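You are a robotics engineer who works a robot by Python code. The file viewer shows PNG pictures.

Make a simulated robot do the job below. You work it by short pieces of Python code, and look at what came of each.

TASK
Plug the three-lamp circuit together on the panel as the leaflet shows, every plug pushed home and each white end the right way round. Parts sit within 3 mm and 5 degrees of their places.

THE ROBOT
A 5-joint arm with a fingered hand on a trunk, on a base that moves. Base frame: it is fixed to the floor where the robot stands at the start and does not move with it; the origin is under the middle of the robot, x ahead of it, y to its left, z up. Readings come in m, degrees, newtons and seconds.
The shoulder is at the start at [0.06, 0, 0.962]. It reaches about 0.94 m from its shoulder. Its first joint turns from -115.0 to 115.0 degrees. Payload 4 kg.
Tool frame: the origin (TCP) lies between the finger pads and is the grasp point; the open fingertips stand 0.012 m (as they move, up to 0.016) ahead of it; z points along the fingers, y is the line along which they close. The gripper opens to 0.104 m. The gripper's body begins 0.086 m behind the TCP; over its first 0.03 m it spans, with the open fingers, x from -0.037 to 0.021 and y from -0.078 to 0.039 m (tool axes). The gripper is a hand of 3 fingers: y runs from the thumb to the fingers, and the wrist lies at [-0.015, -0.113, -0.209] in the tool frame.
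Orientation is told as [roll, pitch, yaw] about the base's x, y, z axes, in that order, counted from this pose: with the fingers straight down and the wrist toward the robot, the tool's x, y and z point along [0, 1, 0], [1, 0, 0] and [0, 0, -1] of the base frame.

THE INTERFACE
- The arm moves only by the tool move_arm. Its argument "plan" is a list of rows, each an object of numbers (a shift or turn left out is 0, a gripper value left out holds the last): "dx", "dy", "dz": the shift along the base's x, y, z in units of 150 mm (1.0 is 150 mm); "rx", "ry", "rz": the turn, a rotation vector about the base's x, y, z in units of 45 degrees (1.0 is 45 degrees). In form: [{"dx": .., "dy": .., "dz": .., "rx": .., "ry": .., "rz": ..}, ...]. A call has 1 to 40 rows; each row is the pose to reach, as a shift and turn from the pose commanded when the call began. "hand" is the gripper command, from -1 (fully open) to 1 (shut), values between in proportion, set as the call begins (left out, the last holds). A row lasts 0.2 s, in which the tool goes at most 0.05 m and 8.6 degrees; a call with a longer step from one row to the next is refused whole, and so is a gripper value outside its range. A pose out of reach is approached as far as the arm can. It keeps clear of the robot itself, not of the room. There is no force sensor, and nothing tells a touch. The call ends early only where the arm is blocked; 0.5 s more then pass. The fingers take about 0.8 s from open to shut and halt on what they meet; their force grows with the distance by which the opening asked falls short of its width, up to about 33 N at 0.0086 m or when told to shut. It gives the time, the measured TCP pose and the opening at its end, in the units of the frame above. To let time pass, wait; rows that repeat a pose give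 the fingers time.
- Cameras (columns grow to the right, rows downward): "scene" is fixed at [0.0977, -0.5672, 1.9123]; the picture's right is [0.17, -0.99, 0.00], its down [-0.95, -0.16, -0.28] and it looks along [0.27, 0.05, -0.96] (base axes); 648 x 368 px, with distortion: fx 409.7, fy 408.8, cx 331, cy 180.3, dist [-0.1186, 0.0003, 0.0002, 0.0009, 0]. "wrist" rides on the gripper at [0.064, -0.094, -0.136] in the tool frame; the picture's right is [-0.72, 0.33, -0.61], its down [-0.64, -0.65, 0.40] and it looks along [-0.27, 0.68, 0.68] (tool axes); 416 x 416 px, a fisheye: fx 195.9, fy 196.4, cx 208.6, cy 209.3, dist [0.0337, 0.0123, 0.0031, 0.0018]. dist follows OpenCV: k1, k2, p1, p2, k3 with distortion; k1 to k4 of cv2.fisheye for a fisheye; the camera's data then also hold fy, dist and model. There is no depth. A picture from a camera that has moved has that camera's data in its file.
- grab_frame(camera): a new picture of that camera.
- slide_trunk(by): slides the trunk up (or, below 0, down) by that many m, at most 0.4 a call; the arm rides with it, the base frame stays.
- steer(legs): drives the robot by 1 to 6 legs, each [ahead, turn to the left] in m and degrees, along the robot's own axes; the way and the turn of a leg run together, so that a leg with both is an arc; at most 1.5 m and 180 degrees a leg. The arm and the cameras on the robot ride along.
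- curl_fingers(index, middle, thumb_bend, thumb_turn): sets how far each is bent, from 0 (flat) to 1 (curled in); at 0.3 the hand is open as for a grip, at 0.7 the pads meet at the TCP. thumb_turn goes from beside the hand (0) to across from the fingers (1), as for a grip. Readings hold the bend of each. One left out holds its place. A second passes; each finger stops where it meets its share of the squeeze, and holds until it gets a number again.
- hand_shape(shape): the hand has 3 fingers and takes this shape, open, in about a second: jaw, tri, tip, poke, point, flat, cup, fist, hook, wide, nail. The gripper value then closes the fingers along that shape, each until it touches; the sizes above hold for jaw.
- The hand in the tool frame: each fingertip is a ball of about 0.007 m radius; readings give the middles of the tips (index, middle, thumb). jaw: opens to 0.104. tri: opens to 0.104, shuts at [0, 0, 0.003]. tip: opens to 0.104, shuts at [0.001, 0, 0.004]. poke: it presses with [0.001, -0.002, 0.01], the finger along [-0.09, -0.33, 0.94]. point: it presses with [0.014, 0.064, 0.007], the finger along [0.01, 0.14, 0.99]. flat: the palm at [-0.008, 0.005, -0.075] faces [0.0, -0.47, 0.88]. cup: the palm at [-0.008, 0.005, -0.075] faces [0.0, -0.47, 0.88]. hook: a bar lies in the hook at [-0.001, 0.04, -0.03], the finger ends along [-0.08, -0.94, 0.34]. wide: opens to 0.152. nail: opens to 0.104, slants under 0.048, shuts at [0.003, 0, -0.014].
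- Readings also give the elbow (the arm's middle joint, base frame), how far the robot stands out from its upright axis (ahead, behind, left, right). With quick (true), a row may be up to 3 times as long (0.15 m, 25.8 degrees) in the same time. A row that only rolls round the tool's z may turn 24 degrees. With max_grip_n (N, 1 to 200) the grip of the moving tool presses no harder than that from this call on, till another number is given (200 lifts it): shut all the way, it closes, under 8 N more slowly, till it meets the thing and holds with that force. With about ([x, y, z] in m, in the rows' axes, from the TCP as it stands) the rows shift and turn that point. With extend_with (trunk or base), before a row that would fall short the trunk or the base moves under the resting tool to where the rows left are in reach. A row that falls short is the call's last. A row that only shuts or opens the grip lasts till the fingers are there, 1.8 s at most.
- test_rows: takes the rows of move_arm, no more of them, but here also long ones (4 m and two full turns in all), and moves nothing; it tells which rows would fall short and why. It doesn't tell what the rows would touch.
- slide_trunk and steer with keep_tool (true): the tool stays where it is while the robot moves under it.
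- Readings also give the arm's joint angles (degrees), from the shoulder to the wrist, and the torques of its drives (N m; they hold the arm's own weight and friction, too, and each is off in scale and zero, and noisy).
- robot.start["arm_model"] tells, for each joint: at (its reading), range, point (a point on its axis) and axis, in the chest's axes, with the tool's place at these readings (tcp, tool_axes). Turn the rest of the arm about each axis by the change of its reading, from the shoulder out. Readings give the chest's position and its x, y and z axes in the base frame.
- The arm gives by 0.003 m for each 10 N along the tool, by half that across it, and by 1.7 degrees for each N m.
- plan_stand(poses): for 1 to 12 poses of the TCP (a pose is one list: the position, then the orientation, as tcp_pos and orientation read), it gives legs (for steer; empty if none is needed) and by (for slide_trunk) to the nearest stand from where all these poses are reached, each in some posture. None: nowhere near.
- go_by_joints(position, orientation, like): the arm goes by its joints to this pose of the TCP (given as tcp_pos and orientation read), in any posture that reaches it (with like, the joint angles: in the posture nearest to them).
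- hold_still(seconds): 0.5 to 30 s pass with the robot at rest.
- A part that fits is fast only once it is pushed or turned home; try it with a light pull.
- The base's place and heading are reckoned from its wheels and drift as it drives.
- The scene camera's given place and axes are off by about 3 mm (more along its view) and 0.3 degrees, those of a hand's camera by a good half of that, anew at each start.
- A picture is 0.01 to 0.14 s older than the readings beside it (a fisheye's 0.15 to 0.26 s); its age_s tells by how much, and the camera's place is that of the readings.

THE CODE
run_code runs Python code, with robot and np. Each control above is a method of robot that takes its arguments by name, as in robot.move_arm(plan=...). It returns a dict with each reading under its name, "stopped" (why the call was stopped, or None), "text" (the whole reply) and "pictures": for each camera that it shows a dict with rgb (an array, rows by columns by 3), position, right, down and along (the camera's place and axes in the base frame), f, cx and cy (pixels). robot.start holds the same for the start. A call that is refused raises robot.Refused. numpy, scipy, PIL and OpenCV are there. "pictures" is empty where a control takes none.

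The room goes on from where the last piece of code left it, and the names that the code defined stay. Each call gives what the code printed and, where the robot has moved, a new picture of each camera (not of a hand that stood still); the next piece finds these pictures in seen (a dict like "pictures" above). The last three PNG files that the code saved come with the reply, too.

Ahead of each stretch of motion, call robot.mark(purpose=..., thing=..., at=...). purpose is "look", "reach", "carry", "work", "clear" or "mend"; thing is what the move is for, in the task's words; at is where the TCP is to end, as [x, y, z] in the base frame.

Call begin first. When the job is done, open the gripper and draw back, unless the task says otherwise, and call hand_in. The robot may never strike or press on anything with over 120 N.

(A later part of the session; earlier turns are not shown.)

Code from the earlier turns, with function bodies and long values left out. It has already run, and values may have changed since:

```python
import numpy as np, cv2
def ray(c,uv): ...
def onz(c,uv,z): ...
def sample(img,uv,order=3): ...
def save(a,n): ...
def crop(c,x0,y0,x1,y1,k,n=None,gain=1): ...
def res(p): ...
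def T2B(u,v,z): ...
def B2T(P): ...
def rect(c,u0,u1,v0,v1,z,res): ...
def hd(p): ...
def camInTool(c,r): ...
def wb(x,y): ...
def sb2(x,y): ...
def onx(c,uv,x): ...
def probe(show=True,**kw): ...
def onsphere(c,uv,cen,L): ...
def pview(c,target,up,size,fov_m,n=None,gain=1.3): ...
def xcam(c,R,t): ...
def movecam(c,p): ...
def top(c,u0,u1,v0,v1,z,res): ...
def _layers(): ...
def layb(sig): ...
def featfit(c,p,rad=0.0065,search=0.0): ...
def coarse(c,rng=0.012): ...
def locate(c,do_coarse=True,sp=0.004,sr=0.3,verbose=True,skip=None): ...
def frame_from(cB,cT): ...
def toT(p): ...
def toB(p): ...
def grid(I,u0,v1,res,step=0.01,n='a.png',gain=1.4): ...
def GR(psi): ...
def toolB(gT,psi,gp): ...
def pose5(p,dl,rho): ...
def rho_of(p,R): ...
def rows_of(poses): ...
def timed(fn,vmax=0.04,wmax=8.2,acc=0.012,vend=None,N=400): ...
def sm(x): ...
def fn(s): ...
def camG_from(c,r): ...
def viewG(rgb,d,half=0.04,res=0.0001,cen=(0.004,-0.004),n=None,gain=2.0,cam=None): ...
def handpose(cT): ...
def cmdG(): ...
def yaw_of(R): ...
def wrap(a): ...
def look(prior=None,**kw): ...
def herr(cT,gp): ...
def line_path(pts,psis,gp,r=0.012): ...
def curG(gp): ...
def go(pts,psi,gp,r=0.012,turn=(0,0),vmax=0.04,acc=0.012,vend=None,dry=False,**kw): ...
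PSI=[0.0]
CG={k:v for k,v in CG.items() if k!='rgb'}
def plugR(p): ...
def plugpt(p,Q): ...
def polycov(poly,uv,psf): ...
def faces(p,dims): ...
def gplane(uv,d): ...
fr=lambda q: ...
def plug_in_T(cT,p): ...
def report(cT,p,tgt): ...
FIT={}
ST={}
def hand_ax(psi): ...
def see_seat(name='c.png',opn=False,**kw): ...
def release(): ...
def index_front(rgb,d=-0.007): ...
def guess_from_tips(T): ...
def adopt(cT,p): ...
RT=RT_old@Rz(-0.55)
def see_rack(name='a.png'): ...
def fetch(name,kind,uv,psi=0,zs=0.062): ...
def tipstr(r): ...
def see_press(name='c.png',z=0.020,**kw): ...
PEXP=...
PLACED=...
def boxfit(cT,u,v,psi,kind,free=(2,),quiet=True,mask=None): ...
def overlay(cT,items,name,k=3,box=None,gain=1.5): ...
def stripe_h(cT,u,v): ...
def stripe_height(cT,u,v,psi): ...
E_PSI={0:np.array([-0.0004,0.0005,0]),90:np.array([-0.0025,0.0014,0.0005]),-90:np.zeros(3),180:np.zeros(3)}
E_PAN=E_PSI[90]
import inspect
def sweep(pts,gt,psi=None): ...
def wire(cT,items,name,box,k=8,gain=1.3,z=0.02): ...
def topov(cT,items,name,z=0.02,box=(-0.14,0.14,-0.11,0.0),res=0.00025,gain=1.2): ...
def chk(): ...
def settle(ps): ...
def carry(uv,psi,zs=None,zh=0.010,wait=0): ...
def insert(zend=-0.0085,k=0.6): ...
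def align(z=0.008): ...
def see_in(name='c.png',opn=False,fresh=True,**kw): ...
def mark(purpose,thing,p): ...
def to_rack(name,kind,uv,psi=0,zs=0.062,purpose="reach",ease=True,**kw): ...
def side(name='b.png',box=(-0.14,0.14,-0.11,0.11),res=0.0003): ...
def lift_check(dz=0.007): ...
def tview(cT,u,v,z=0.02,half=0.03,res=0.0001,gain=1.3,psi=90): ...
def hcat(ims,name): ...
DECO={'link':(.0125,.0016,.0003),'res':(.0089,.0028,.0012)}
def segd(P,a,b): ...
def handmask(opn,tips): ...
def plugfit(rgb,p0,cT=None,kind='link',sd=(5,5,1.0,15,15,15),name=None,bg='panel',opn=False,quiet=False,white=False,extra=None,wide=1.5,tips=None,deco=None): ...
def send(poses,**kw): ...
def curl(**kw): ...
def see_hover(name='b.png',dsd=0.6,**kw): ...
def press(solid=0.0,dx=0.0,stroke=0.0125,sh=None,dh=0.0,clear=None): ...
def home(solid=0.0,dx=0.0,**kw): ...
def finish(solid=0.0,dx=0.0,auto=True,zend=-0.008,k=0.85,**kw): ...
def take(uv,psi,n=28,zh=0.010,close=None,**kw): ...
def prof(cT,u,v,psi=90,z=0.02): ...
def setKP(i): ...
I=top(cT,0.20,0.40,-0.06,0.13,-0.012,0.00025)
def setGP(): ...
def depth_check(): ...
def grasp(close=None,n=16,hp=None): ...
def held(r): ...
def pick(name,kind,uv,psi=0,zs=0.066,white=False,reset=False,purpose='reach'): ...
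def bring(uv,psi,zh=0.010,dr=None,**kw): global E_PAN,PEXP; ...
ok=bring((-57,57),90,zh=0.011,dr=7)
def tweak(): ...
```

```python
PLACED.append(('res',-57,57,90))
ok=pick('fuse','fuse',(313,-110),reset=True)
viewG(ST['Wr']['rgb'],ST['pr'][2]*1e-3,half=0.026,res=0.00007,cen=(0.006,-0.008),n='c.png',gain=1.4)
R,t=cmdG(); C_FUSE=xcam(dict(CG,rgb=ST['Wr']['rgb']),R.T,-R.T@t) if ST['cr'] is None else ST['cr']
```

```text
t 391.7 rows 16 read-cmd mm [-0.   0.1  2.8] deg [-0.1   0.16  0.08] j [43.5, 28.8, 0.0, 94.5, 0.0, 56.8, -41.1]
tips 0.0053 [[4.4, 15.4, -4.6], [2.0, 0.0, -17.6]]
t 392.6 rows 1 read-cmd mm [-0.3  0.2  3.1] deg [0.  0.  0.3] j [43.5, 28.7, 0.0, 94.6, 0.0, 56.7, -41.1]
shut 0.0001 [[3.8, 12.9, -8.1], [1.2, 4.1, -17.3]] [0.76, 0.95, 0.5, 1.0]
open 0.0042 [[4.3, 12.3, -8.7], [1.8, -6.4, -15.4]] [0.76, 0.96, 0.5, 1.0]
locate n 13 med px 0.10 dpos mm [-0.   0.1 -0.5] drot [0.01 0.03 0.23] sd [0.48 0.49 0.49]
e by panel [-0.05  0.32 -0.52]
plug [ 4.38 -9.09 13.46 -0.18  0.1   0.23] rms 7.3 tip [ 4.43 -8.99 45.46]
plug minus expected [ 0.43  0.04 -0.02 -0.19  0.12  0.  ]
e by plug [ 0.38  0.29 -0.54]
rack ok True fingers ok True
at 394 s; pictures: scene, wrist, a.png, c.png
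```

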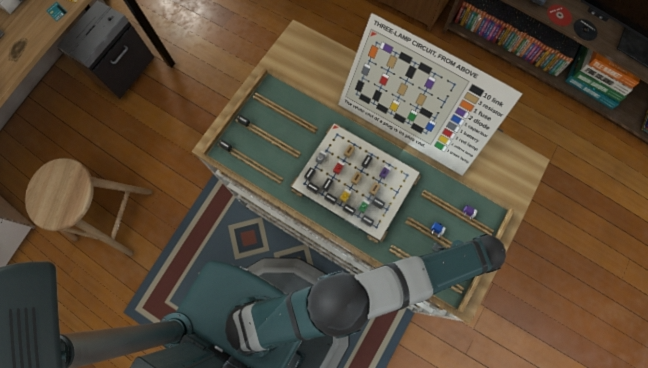

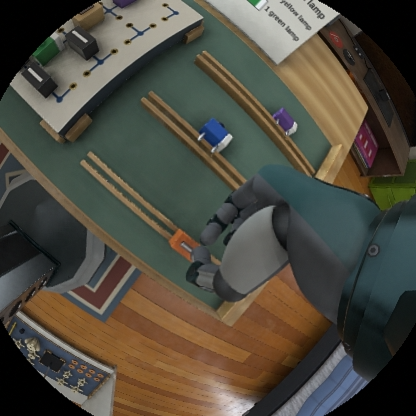

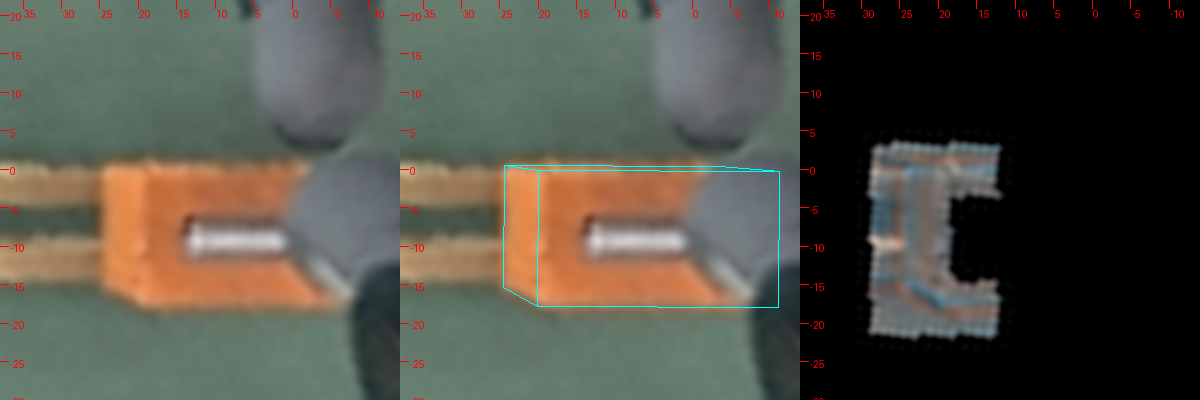

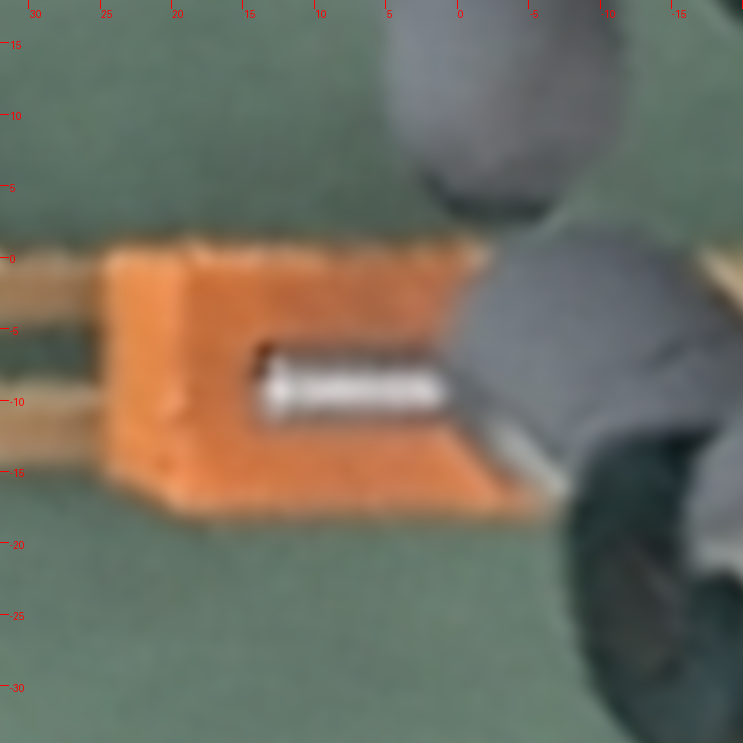

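```python
DECO['fuse']=(.0097,.0024,.0015)
r=grasp(close=0.655)
if r is not None:
    r=lift_check(); ok=held(r)
    if ok: ok=bring((-114,57),90,zh=0.011,dr=7)
```

```text
t 395.2 rows 5 read-cmd mm [-0.2  0.8  3.4] deg [0.  0.  0.3] j [43.5, 29.5, 0.0, 95.6, 0.0, 54.8, -41.2]
part 0.0304 [[4.3, 12.3, -8.7], [1.5, -31.7, -20.5]] [0.76, 0.96, 0.38, 1.0]
t 396.3 rows 3 read-cmd mm [-0.4  1.4  3.7] deg [-0.   0.   0.4] j [43.7, 30.8, 0.0, 96.8, 0.0, 52.4, -41.4]
down 0.0304 [[4.3, 12.3, -8.7], [1.5, -31.7, -20.5]] [0.76, 0.96, 0.39, 1.0]
grip 0.655 0.0174 [[3.5, 12.0, -7.6], [0.7, -19.5, -8.2]] [0.75, 0.96, 0.64, 1.0] [-0.75, -15.08, -0.06, -5.15, -0.03, -0.73, 0.06]
t 398.2 rows 3 read-cmd mm [-1.2  1.6  3. ] deg [-0.   0.   0.4] j [43.7, 30.0, 0.0, 96.7, 0.0, 53.2, -41.5]
lift 0.0164 [[2.6, 13.8, -3.7], [1.5, -17.3, -6.4]] [0.74, 0.96, 0.67, 1.0]
plug [  4.26  -2.67 -13.97   4.33   1.07   2.87] rms 8.9 tip [ 4.92 -5.07 17.93]
index pushed 5.4 mm, index 10.2 thumb 7.6 below top held True
t 402.3 rows 20 read-cmd mm [-0.4  1.1  2.7] deg [ 0.   -0.1   0.34] j [-13.5, 34.0, 0.0, 84.9, 0.0, 61.1, -75.0]
carry 0.015 [[3.1, 14.4, -3.3], [-0.4, -14.5, -7.8]] [0.15, -19.71, -0.19, -6.02, -0.06, -0.07, 0.05]
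locate n 32 med px 0.07 dpos mm [-2.3  4.4 -1.4] drot [-0.14 -0.02  0.11] sd [0.15 0.29 0.19]
guess [  4.6   0.6 -13.4   7.1  -1.    1.4]
plug [  3.99  -0.41 -13.05  13.42  -2.76   1.02] rms 7.6 tip [ 2.53 -7.84 18.03]
top [-7.86  1.36 40.55] tip [-0.44  2.86  9.46] yaw 89.96 tilt [13.4  2.7]
e [-2.3   4.01 -1.51] dyaw 0.04
hover ok True
at 402 s; pictures: scene, wrist, c.png, b.png
```

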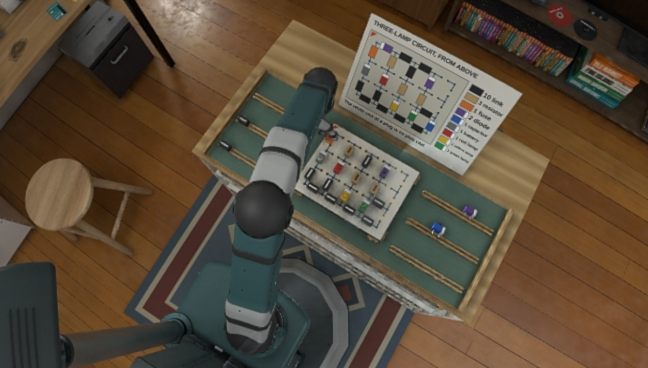

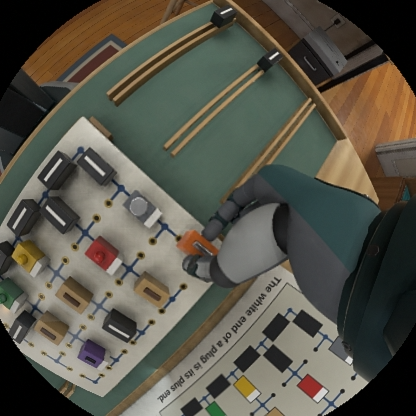

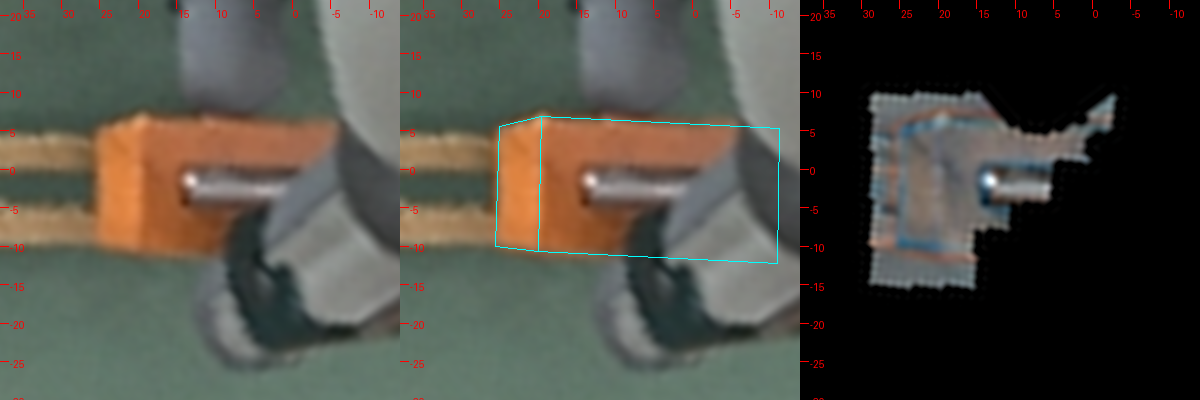

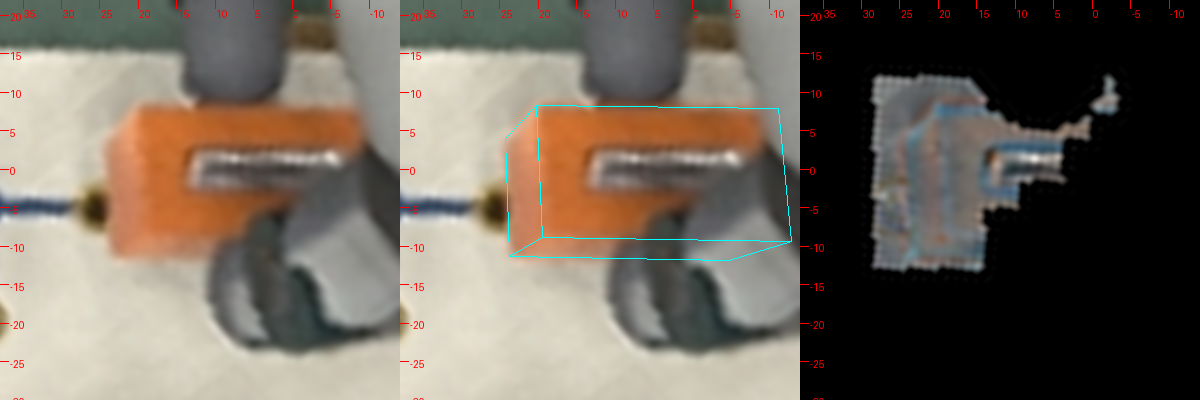

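```python
ST['e'][1]-=0.0005; ST['e'][2]=-0.0008
finish(solid=0.002,k=0.95,stroke=0.014,zend=-0.0085)
```

```text
t 404.3 rows 9 read-cmd mm [-4.2  0.5  6. ] deg [ 0.08 -0.1   0.36] j [-13.0, 34.6, 0.0, 86.6, 0.0, 58.7, -75.5]
insert 0.0159 [[3.9, 14.7, -6.2], [2.9, -16.2, -8.4]] dtq [ 2.6  3.5 -0.   0.9  0.  -0.  -0.1]
locate n 31 med px 0.06 dpos mm [-4.7  2.1  1.6] drot [0.08 0.01 0.16] sd [0.12 0.24 0.16]
plug [  4.84  -2.06 -13.75   1.94  -4.     1.55] rms 8.4 tip [ 2.62 -3.17 18.15]
top [-1.29 -2.15 25.8 ] tip [-0.23  0.13 -6.1 ] yaw 89.50 tilt [1.9 4.1]
hand e [-4.91  2.38  1.71] [0.08 0.01 0.16]
pins in True
open 0.0309 [[3.8, 12.3, -7.4], [2.5, -30.8, -19.2]]
t 407.9 rows 12 read-cmd mm [-1.9  1.1  9.8] deg [0.4 0.1 0.1] j [-10.9, 33.8, 0.0, 86.6, 0.0, 59.3, -76.7]
press [[5.4, 8.4, -15.7], [1.0, -31.6, -20.3]] dtq [-0.   9.3 -0.1  3.5  0.  -0.5  0. ]
locate n 34 med px 0.06 dpos mm [-3.5  0.3  0.6] drot [0.37 0.08 0.05] sd [0.15 0.26 0.15]
plug [ 6.44 16.4   2.11  0.25 -0.47  0.55] rms 8.4 tip [ 6.17 16.26 34.11]
top [ 0.1  -0.19 18.65] tip [  0.2    0.28 -13.35] yaw 89.50 tilt [0.2 0.8]
hand e [-3.7  2.4  5. ] [0.37 0.08 0.05] KP [-8.4  0.5 13. ] top z by parallax 18.8
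at 408 s; pictures: scene, wrist, a.png, c.png
```

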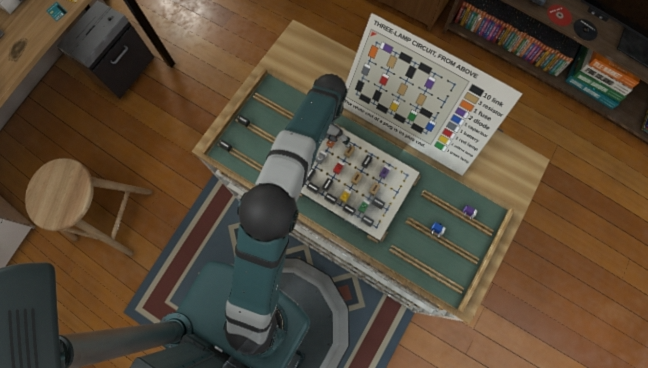

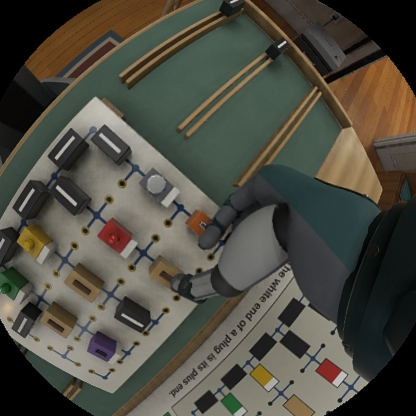

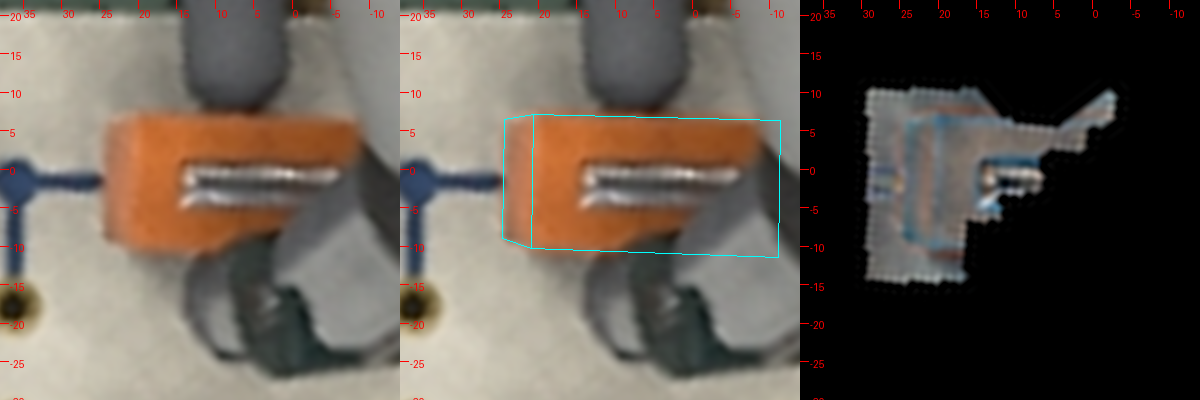

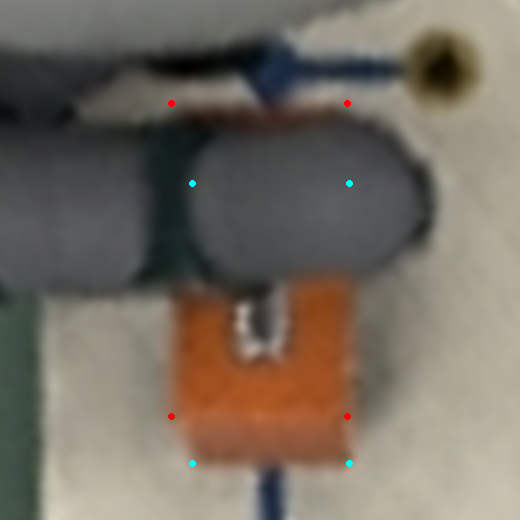

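```python
PLACED.append(('fuse',-114,57,90))
S=robot.grab_frame(camera='scene')['pictures']['scene']
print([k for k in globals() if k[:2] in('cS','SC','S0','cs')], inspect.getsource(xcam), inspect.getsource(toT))
ST_=xcam(dict(S),RT.T,toT(np.zeros(3))); print(ST_['position'])
crop(S,320,0,540,200,5,'a.png')
I=top(ST_,-0.45,0.45,-0.25,0.35,0,0.00075); grid(I,-0.45,0.35,0.00075,step=0.05,n='b.png',gain=1.1)
```

```text
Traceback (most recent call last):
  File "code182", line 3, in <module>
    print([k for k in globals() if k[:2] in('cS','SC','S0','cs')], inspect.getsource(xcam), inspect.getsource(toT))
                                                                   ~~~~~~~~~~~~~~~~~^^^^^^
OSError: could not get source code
at 408 s; pictures: none, as the robot has not moved
```

```python
SCT=xcam(dict(S),RT,toB(np.zeros(3))); print(SCT['position'],toT(np.array(S['position'])))
crop(S,320,0,540,200,5,'a.png')
I=top(SCT,-0.45,0.45,-0.25,0.35,0,0.00075); grid(I,-0.45,0.35,0.00075,step=0.05,n='b.png',gain=1.1)
I=top(C_FUSE,0.12,0.45,-0.22,0.2,0.0,0.0004); grid(I,0.12,0.2,0.0004,step=0.02,n='c.png',gain=1.2); print(C_FUSE['position'])
```

```text
[ 0.1128 -0.3036  1.092 ] [ 0.1128 -0.3036  1.092 ]
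[ 0.2527 -0.0947  0.1873]
at 408 s; pictures: a.png, b.png, c.png
```

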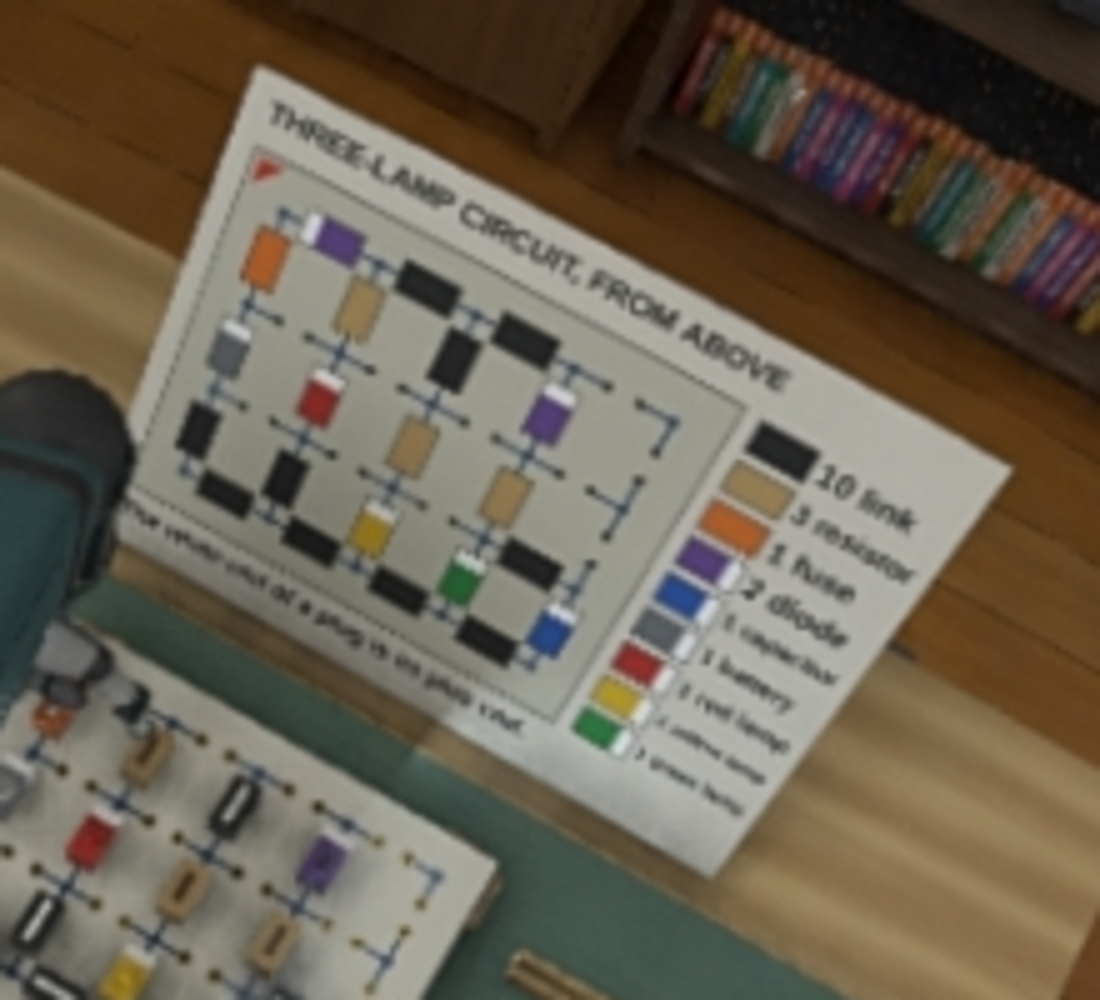

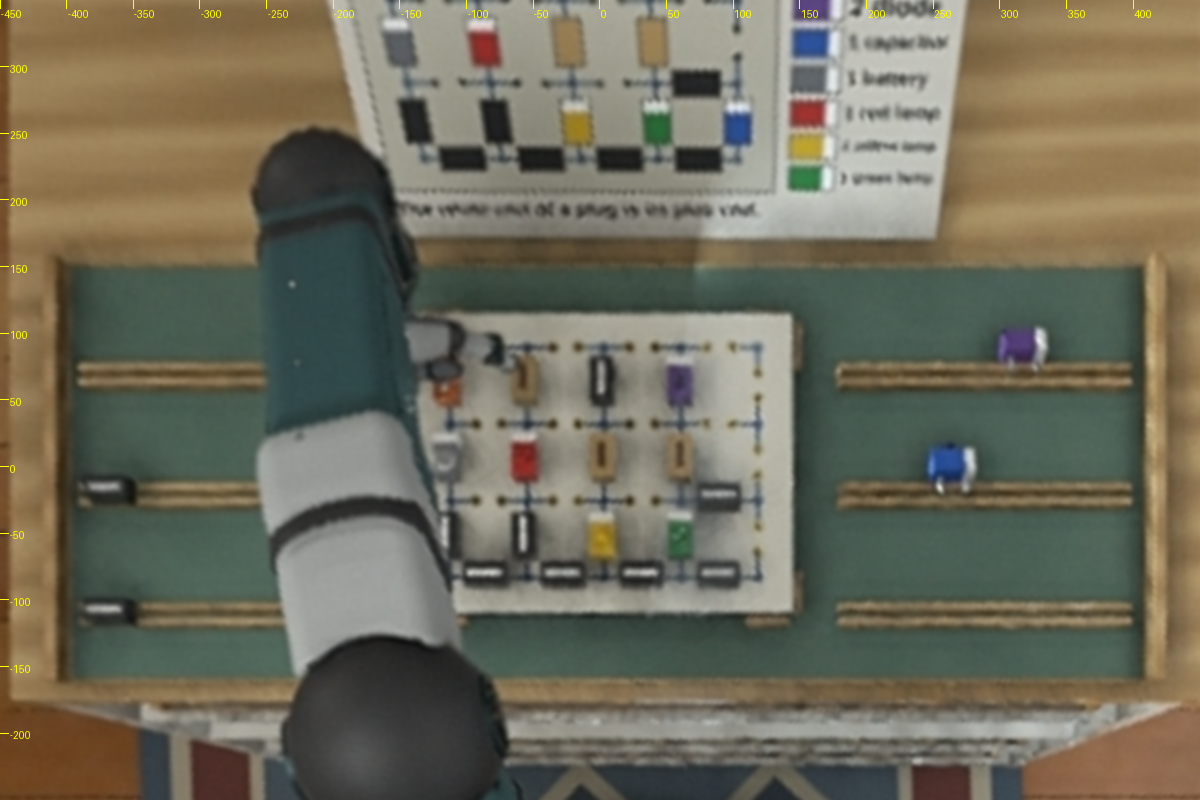

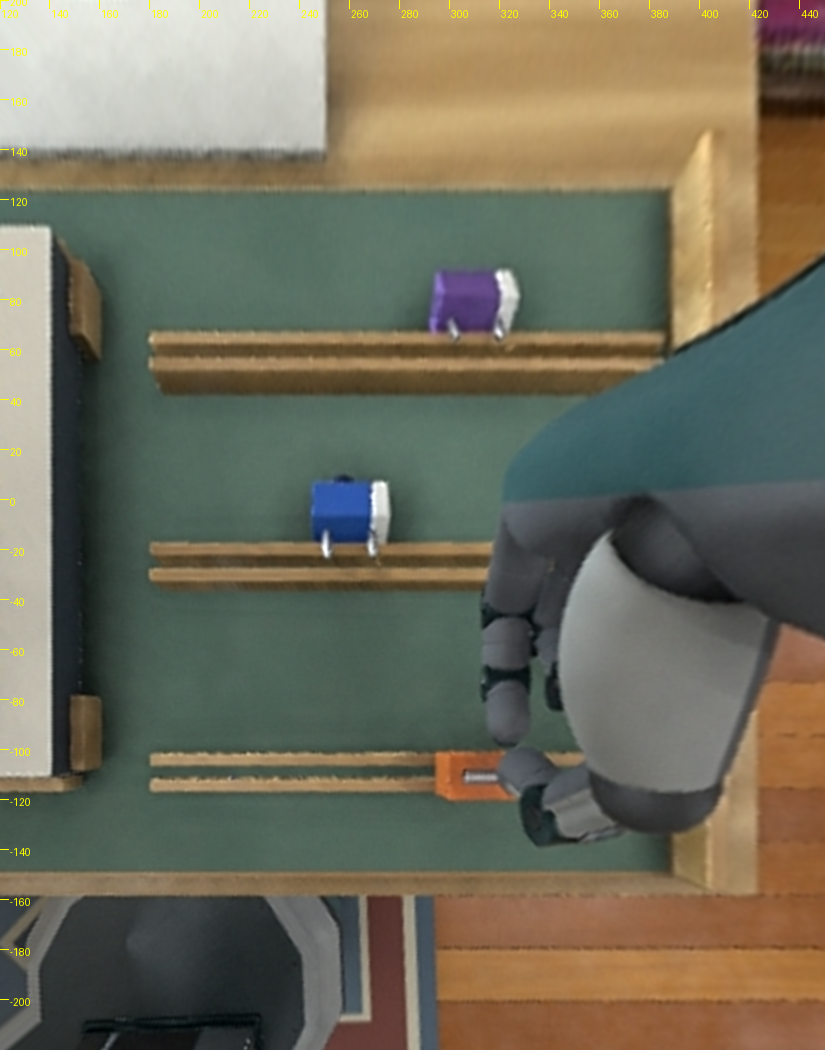

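```python
br=onz(SCT,[320+711/5-.5,878/5-.5],-0.027); print('bottom right',br*1e3)
rr=ray(SCT,[320+1014/5-.5,468/5-.5]); s=(br[0]-SCT['position'][0])/rr[0]; tr=SCT['position']+rr*s; print('top right',tr*1e3)
print('lean from vertical',np.degrees(np.arctan2(tr[1]-br[1],tr[2]-br[2])))
# hand silhouette in the wrist picture: farthest +h extent of the hand's back, assuming it lies near x=0
for uvp in [(265,166),(300,176),(350,195),(400,205),(250,178),(225,195)]:
    r_=ray(CG,uvp); 
    for x0 in (0.0,0.02):
        s=(x0-CG['position'][0])/r_[0]; print(uvp,x0,np.round((CG['position']+r_*s)*1e3),end='  ')
    print()
```

```text
bottom right [254.0928 183.2161 -27.    ]
top right [254.0928 323.8807 249.6715]
lean from vertical 26.949581059068258
(265, 166) 0.0 [  0. 102.   2.]  (265, 166) 0.02 [ 20.  72. -50.]  
(300, 176) 0.0 [  0.  81. -63.]  (300, 176) 0.02 [ 20.  58. -95.]  
(350, 195) 0.0 [   0.   64. -111.]  (350, 195) 0.02 [  20.   46. -128.]  
(400, 205) 0.0 [   0.   60. -137.]  (400, 205) 0.02 [  20.   43. -146.]  
(250, 178) 0.0 [ 0. 86. 15.]  (250, 178) 0.02 [ 20.  61. -41.]  
(225, 195) 0.0 [ 0. 62. 47.]  (225, 195) 0.02 [ 20.  45. -19.]
at 408 s; pictures: none, as the robot has not moved
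```

```python
E_PSI[0]=np.array([-0.0008,0.0022,0.0])
ok=pick('link','link',(-367,-20))
if ok:
    r=grasp(close=0.652)
    if r is not None:
        r=lift_check(); ok=held(r)
        if ok: ok=bring((28.5,85.5),0,zh=0.011,dr=7,zs=0.07)
```

```text
t 411.5 rows 17 read-cmd mm [ 0.1 -0.5  3.3] deg [ 0.   -0.08  0.16] j [-33.2, 41.2, 0.0, 73.7, 0.0, 65.1, 35.6]
tips 0.0296 [[4.1, 12.8, -8.0], [1.0, -31.6, -20.3]]
plug [  3.6  -10.15  14.2   -0.11   0.5    0.06] rms 4.8 tip [  3.88 -10.09  46.2 ]
plug minus expected [-0.4  -2.23  0.05 -0.11  0.5   0.06]
e by plug [-0.4   2.23  0.05]
rack ok True fingers ok True
t 412.5 rows 4 read-cmd mm [-0.   1.6  4.2] deg [-0.1  -0.08  0.26] j [-33.6, 42.2, 0.0, 77.0, 0.0, 60.8, 36.0]
down 0.0299 [[4.1, 12.8, -8.0], [1.0, -31.6, -20.3]] [0.76, 0.96, 0.44, 1.0]
grip 0.652 0.0178 [[3.2, 12.9, -4.0], [0.6, -18.1, -8.9]] [0.74, 0.96, 0.66, 1.0] [1.75, -17.37, -0.18, -4.69, -0.04, -0.65, 0.05]
t 414.5 rows 3 read-cmd mm [-0.2  0.7  3.3] deg [0.  0.  0.3] j [-33.6, 41.6, 0.0, 76.9, 0.0, 61.5, 36.0]
lift 0.0162 [[3.1, 15.4, -1.7], [0.8, -14.9, -6.6]] [0.73, 0.96, 0.67, 1.0]
plug [  4.67  -1.79 -12.7    3.46   1.17   1.59] rms 4.8 tip [ 5.35 -3.72 19.24]
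index pushed 6.9 mm, index 11.0 thumb 6.1 below top held True
t 418.4 rows 18 read-cmd mm [-1.3  1.2  3.4] deg [-0.1  -0.08  0.19] j [7.6, 39.5, 0.0, 75.2, 0.0, 65.4, -5.7]
carry 0.015 [[3.9, 15.7, -0.8], [1.7, -14.3, -5.6]] [0.22, -20.68, -0.37, -6.31, -0.03, -0.11, 0.02]
locate n 26 med px 0.10 dpos mm [-1.   1.8  0.2] drot [-0.13 -0.11  0.14] sd [0.25 0.3  0.16]
guess [  5.    1.3 -12.1   6.7  -1.    0.8]
plug [  5.48   0.66 -11.17  12.7   -1.21   3.81] rms 5.4 tip [ 5.04 -6.39 20.04]
top [-0.98  6.5  41.88] tip [-0.41 -0.61 10.69] yaw -3.22 tilt [  1.  -12.8]
e [-0.57  1.58  0.36] dyaw 3.22
hover ok True
at 418 s; pictures: scene, wrist, a.png, c.png, b.png
```

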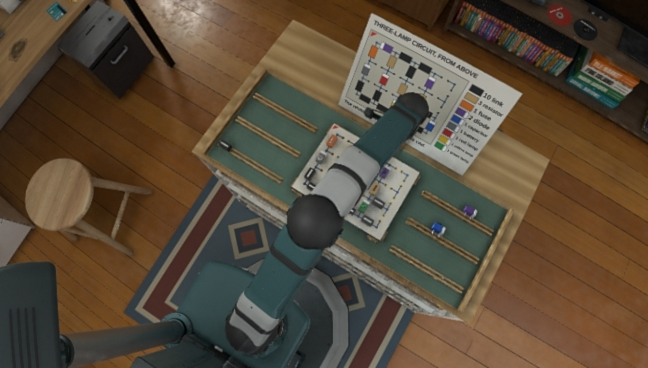

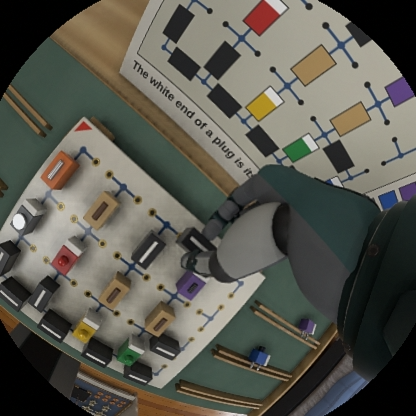

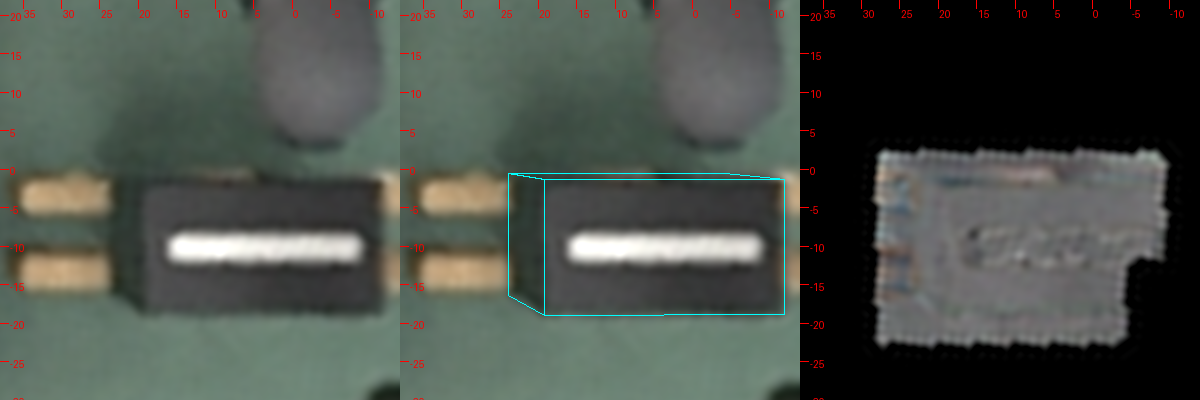

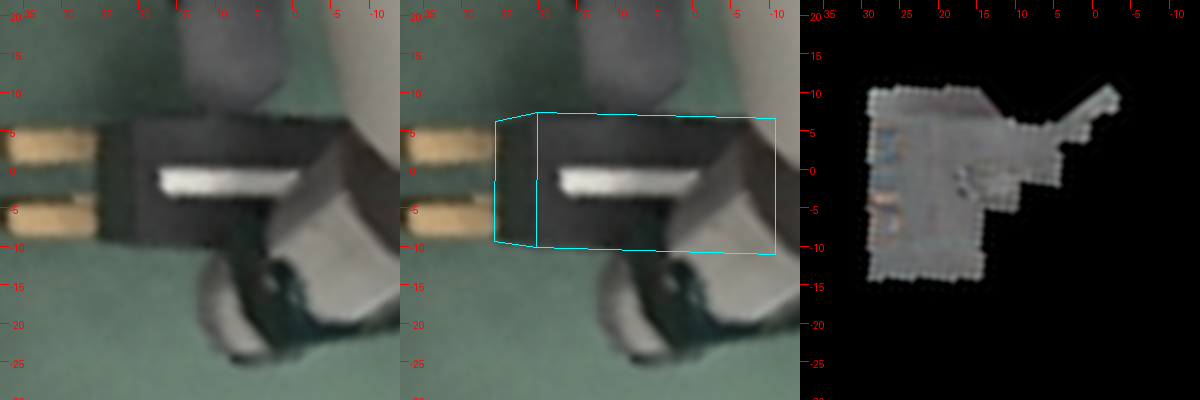

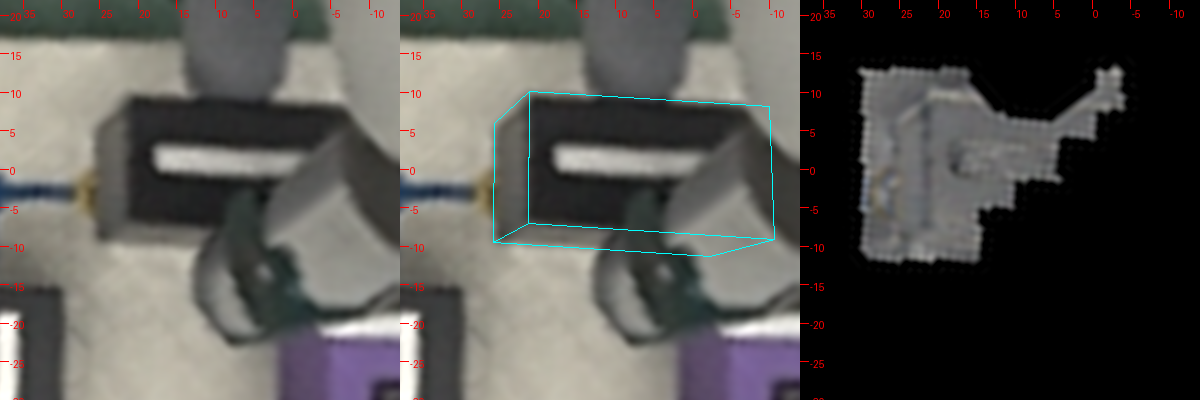

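```python
finish(solid=0.0,k=0.9,stroke=0.0135,zend=-0.0085)
```

```text
t 420.7 rows 9 read-cmd mm [-0.6  3.2  4.9] deg [ 0.3  -0.06  0.36] j [7.6, 39.8, 0.0, 77.7, 0.0, 62.2, -9.0]
insert 0.0179 [[3.5, 15.1, -3.5], [5.1, -17.5, -8.5]] dtq [ 0.6  2.5  0.2  2.4  0.   1.  -0.1]
locate n 24 med px 0.08 dpos mm [-0.7  3.   1.1] drot [ 0.34 -0.16  0.13] sd [0.22 0.27 0.15]
plug [  6.57  -2.1  -18.26  -0.69   1.45   5.04] rms 10.0 tip [ 7.37 -1.68 13.73]
top [-0.59  0.2  30.65] tip [-1.32  0.76 -1.34] yaw -1.20 tilt [-1.3  1. ]
hand e [-0.11  4.2   1.19] [ 0.34 -0.16  0.13]
pins in False
at 421 s; pictures: scene, wrist, a.png
```

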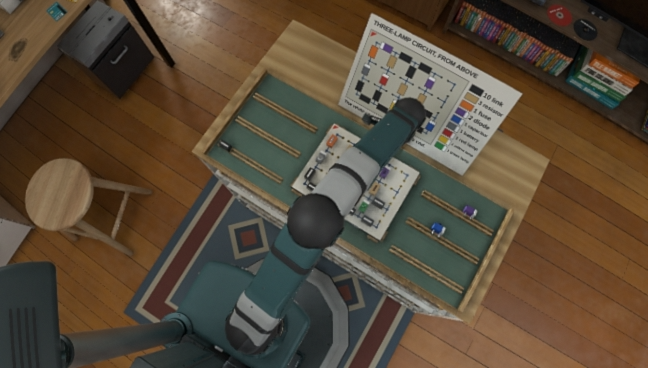

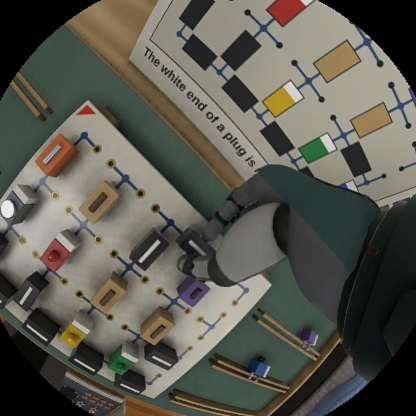

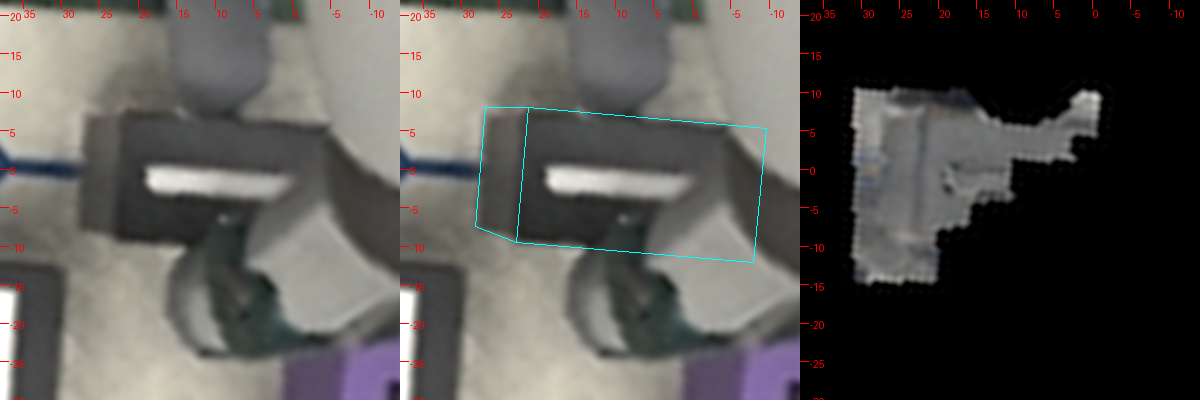

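```python
p=plugfit(ST['Ws']['rgb'],[5.4,-2.1,-14.3,0,1,5],ST['cs'],kind='link',sd=(8,8,0.2,15,15,15)); a,b,y=report(ST['cs'],p,ST['tgt']); ST['top']=a-ST['tgt']
if np.linalg.norm((b-ST['tgt'])[:2])<0.0015: home(solid=0.0,stroke=0.0135)
```

```text
plug [  5.44  -2.19 -14.38  -0.18   2.12   4.27] rms 10.1 tip [ 6.62 -2.05 17.6 ]
top [ 0.56  0.21 26.77] tip [-0.54  0.47 -5.21] yaw -0.44 tilt [-2.   0.5]
open 0.0356 [[5.0, 15.4, -2.7], [3.6, -32.5, -21.0]]
t 424.3 rows 13 read-cmd mm [-0.7  3.4  9.9] deg [ 1.   -0.08  0.26] j [8.2, 35.2, 0.0, 83.9, 0.0, 59.9, -6.0]
press [[5.2, 10.6, -11.6], [2.1, -30.9, -19.8]] dtq [ 0.2  8.8  0.1  4.3  0.  -0.5  0.1]
locate n 20 med px 0.10 dpos mm [-1.  -1.2  0.8] drot [ 0.92 -0.16  0.25] sd [0.26 0.45 0.16]
plug [ 7.19 19.97  4.14 -0.48  1.51 -0.09] rms 7.2 tip [ 8.03 20.24 36.12]
top [ 0.61  0.99 18.15] tip [ -0.15   1.77 -13.83] yaw 0.35 tilt [-1.4  1.4]
hand e [-0.6  2.9  5.3] [ 0.92 -0.16  0.25] KP [ 0.8  8.1 11.8] top z by parallax 19.2
at 424 s; pictures: scene, wrist, c.png
```

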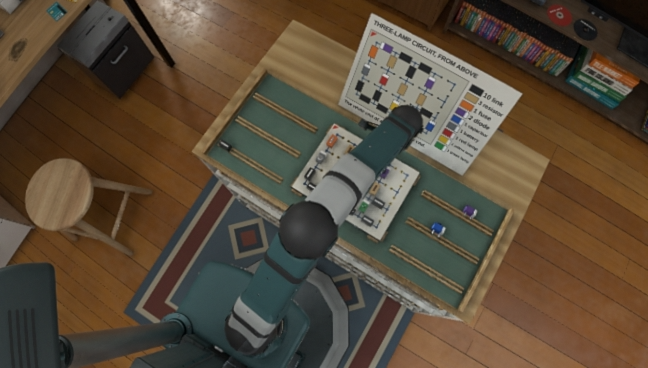

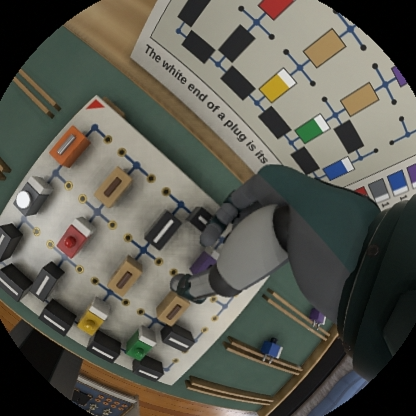

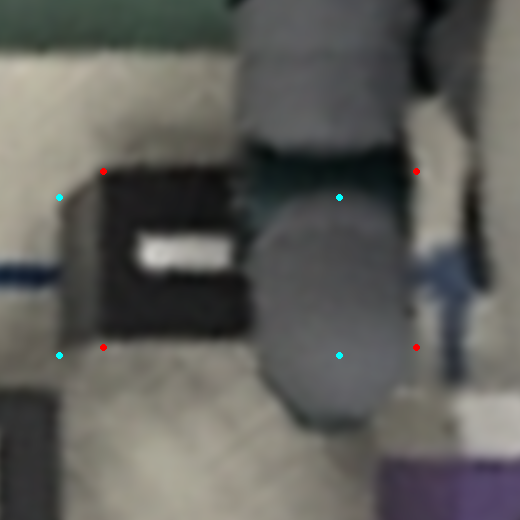

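```python
PLACED.append(('link',28.5,85.5,0))
ok=pick('link','link',(-367,-110),reset=True,zs=0.068)
if ok:
    r=grasp(close=0.652)
    if r is not None:
        r=lift_check(); ok=held(r)
        if ok: ok=bring((-28.5,85.5),0,zh=0.011,dr=7,zs=0.07)
```

```text
t 428.0 rows 16 read-cmd mm [-1.   1.8  3.7] deg [0.  0.  0.3] j [-39.0, 29.8, 0.0, 93.1, 0.0, 57.0, 41.3]
tips 0.0051 [[4.1, 15.4, -5.9], [3.2, 0.5, -18.9]]
t 428.9 rows 1 read-cmd mm [-1.   1.9  3.6] deg [0.  0.  0.3] j [-39.0, 29.8, 0.0, 93.1, 0.0, 57.0, 41.3]
shut 0.0 [[3.9, 12.5, -8.3], [2.9, 3.7, -16.0]] [0.76, 0.95, 0.51, 1.0]
open 0.0052 [[3.3, 11.8, -8.4], [3.3, -7.2, -15.6]] [0.76, 0.96, 0.5, 1.0]
plug [  3.33 -11.44  13.95  -0.09   0.36  -0.42] rms 4.5 tip [  3.54 -11.39  45.95]
plug minus expected [-0.67 -2.64 -0.05 -0.09  0.36 -0.42]
e by plug [-0.67  2.64 -0.05]
rack ok True fingers ok True
t 431.5 rows 5 read-cmd mm [0.2 0.8 2.9] deg [0.  0.  0.3] j [-39.2, 30.1, 0.0, 94.8, 0.0, 55.0, 41.6]
part 0.0306 [[3.3, 11.8, -8.4], [0.9, -32.6, -20.6]] [0.76, 0.96, 0.38, 1.0]
t 432.4 rows 3 read-cmd mm [-1.3  0.7  2.6] deg [0.  0.  0.3] j [-39.6, 31.4, 0.0, 95.8, 0.0, 52.7, 41.9]
down 0.0318 [[3.3, 11.8, -8.4], [1.0, -32.8, -20.7]] [0.76, 0.96, 0.38, 1.0]
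grip 0.652 0.0181 [[4.2, 13.8, -6.1], [0.9, -20.1, -8.5]] [0.75, 0.96, 0.64, 1.0] [0.58, -16.25, -0.22, -5.02, -0.04, -0.49, 0.08]
t 434.8 rows 3 read-cmd mm [-1.5  1.5  3.1] deg [-0.    0.08  0.24] j [-39.5, 30.6, 0.0, 95.8, 0.0, 53.4, 41.9]
lift 0.0174 [[3.0, 13.5, -5.3], [0.2, -17.8, -9.9]] [0.75, 0.96, 0.62, 1.0]
plug [  3.68  -1.83 -13.2    4.47   0.64   1.73] rms 4.8 tip [ 4.08 -4.31 18.7 ]
index pushed 3.5 mm, index 7.9 thumb 3.3 below top held True
t 438.5 rows 18 read-cmd mm [0.4 1.1 3.5] deg [ 0.1  -0.08  0.04] j [1.9, 39.1, 0.0, 76.0, 0.0, 64.7, 0.0]
carry 0.0159 [[2.9, 14.5, -4.0], [7.5, -14.6, -8.6]] [0.02, -21.32, -0.12, -6.38, -0.07, -0.1, 0.02]
locate n 26 med px 0.10 dpos mm [-0.6  1.6 -0.8] drot [ 0.09 -0.11  0.08] sd [0.23 0.3  0.25]
guess [  4.    0.6 -12.6   7.3  -1.    0.9]
plug [  6.17  -0.19 -12.94  15.96   4.08  15.88] rms 6.0 tip [ 9.61 -8.56 17.75]
top [-2.51  6.49 42.01] tip [-5.8  -1.86 11.29] yaw -15.40 tilt [ -5.9 -15.1]
e [-0.22  1.97 -0.72] dyaw 15.40
hover ok False
at 439 s; pictures: scene, wrist, a.png, c.png, b.png
```

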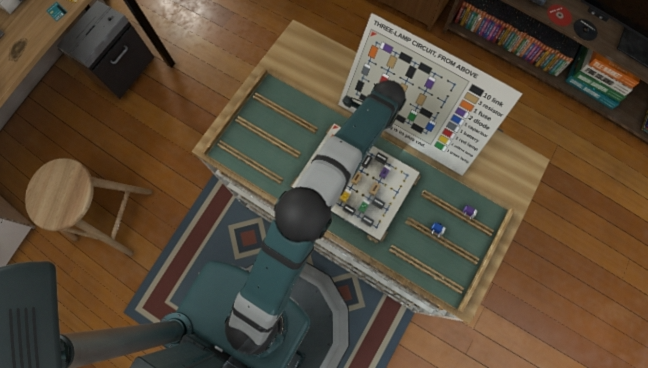

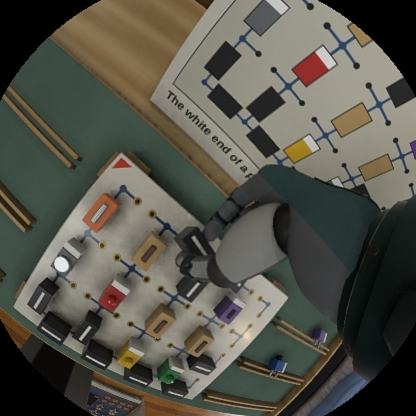

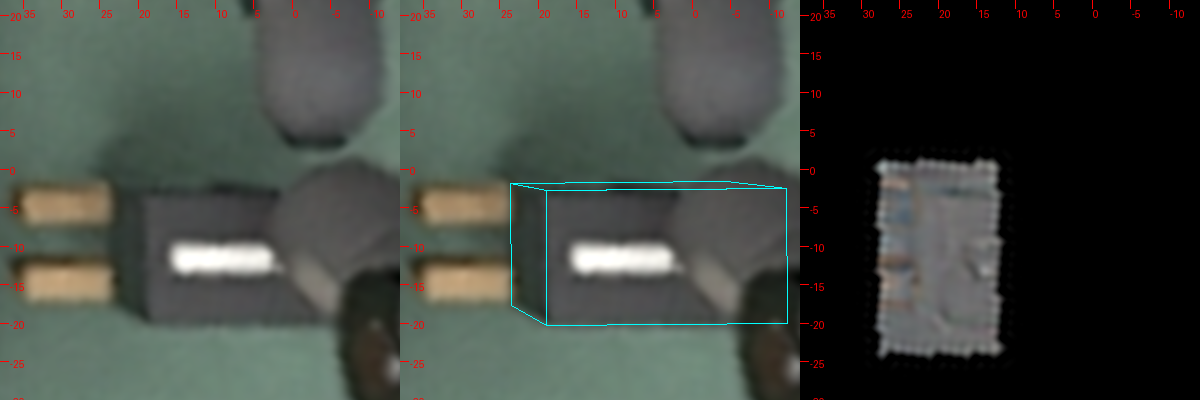

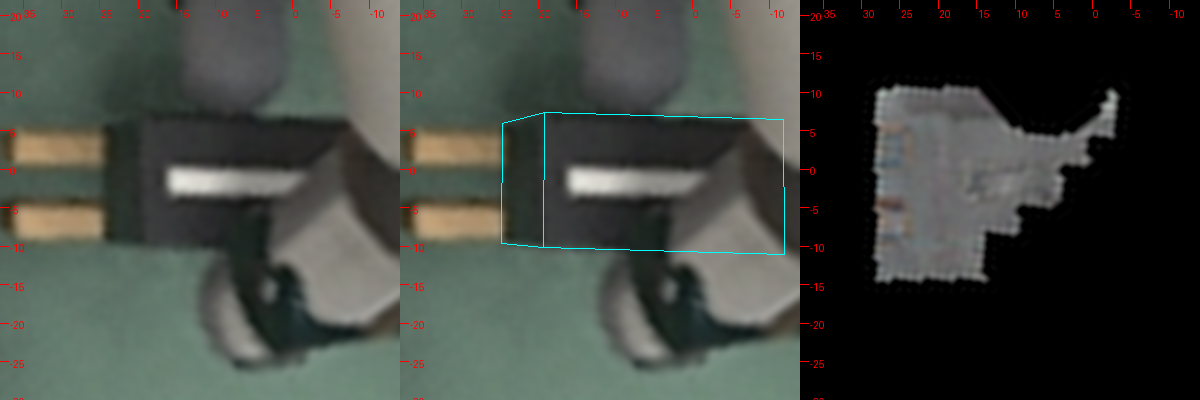

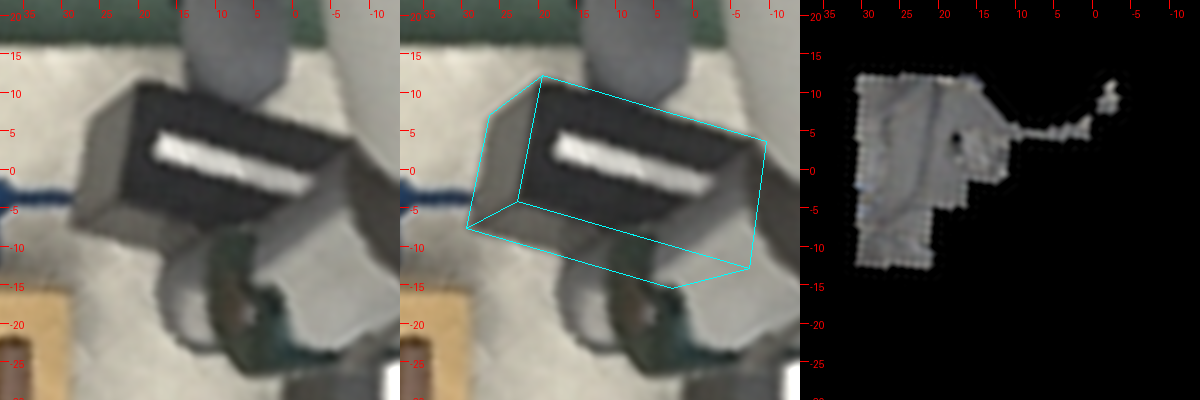

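```python
mark("carry","link",toolB(ST['tgt']-ST['e']+[0,0,0.007],PSI[0]+ST['dyaw'],ST['gt'])[0])
align(z=0.007)
```

```text
t 440.2 rows 8 read-cmd mm [-0.2  1.1  2.3] deg [ 0.12 -0.05  0.24] j [1.3, 40.5, 0.0, 74.4, 0.0, 65.0, -14.8]
0.0159 [[2.9, 14.5, -4.0], [7.5, -14.6, -8.6]]
locate n 26 med px 0.08 dpos mm [-0.4  1.9 -0.5] drot [ 0.2  -0.07 -0.27] sd [0.22 0.28 0.23]
plug [  5.91  -0.06 -12.44  15.89   4.49  14.5 ] rms 5.0 tip [ 9.47 -8.4  18.25]
top [ 1.29  9.43 37.5 ] tip [0.15 0.54 6.78] yaw 1.05 tilt [ -2.  -16.1]
[-0.1613  2.3167 -0.437 ] -1.0549022377494168
at 440 s; pictures: scene, wrist, b.png
```

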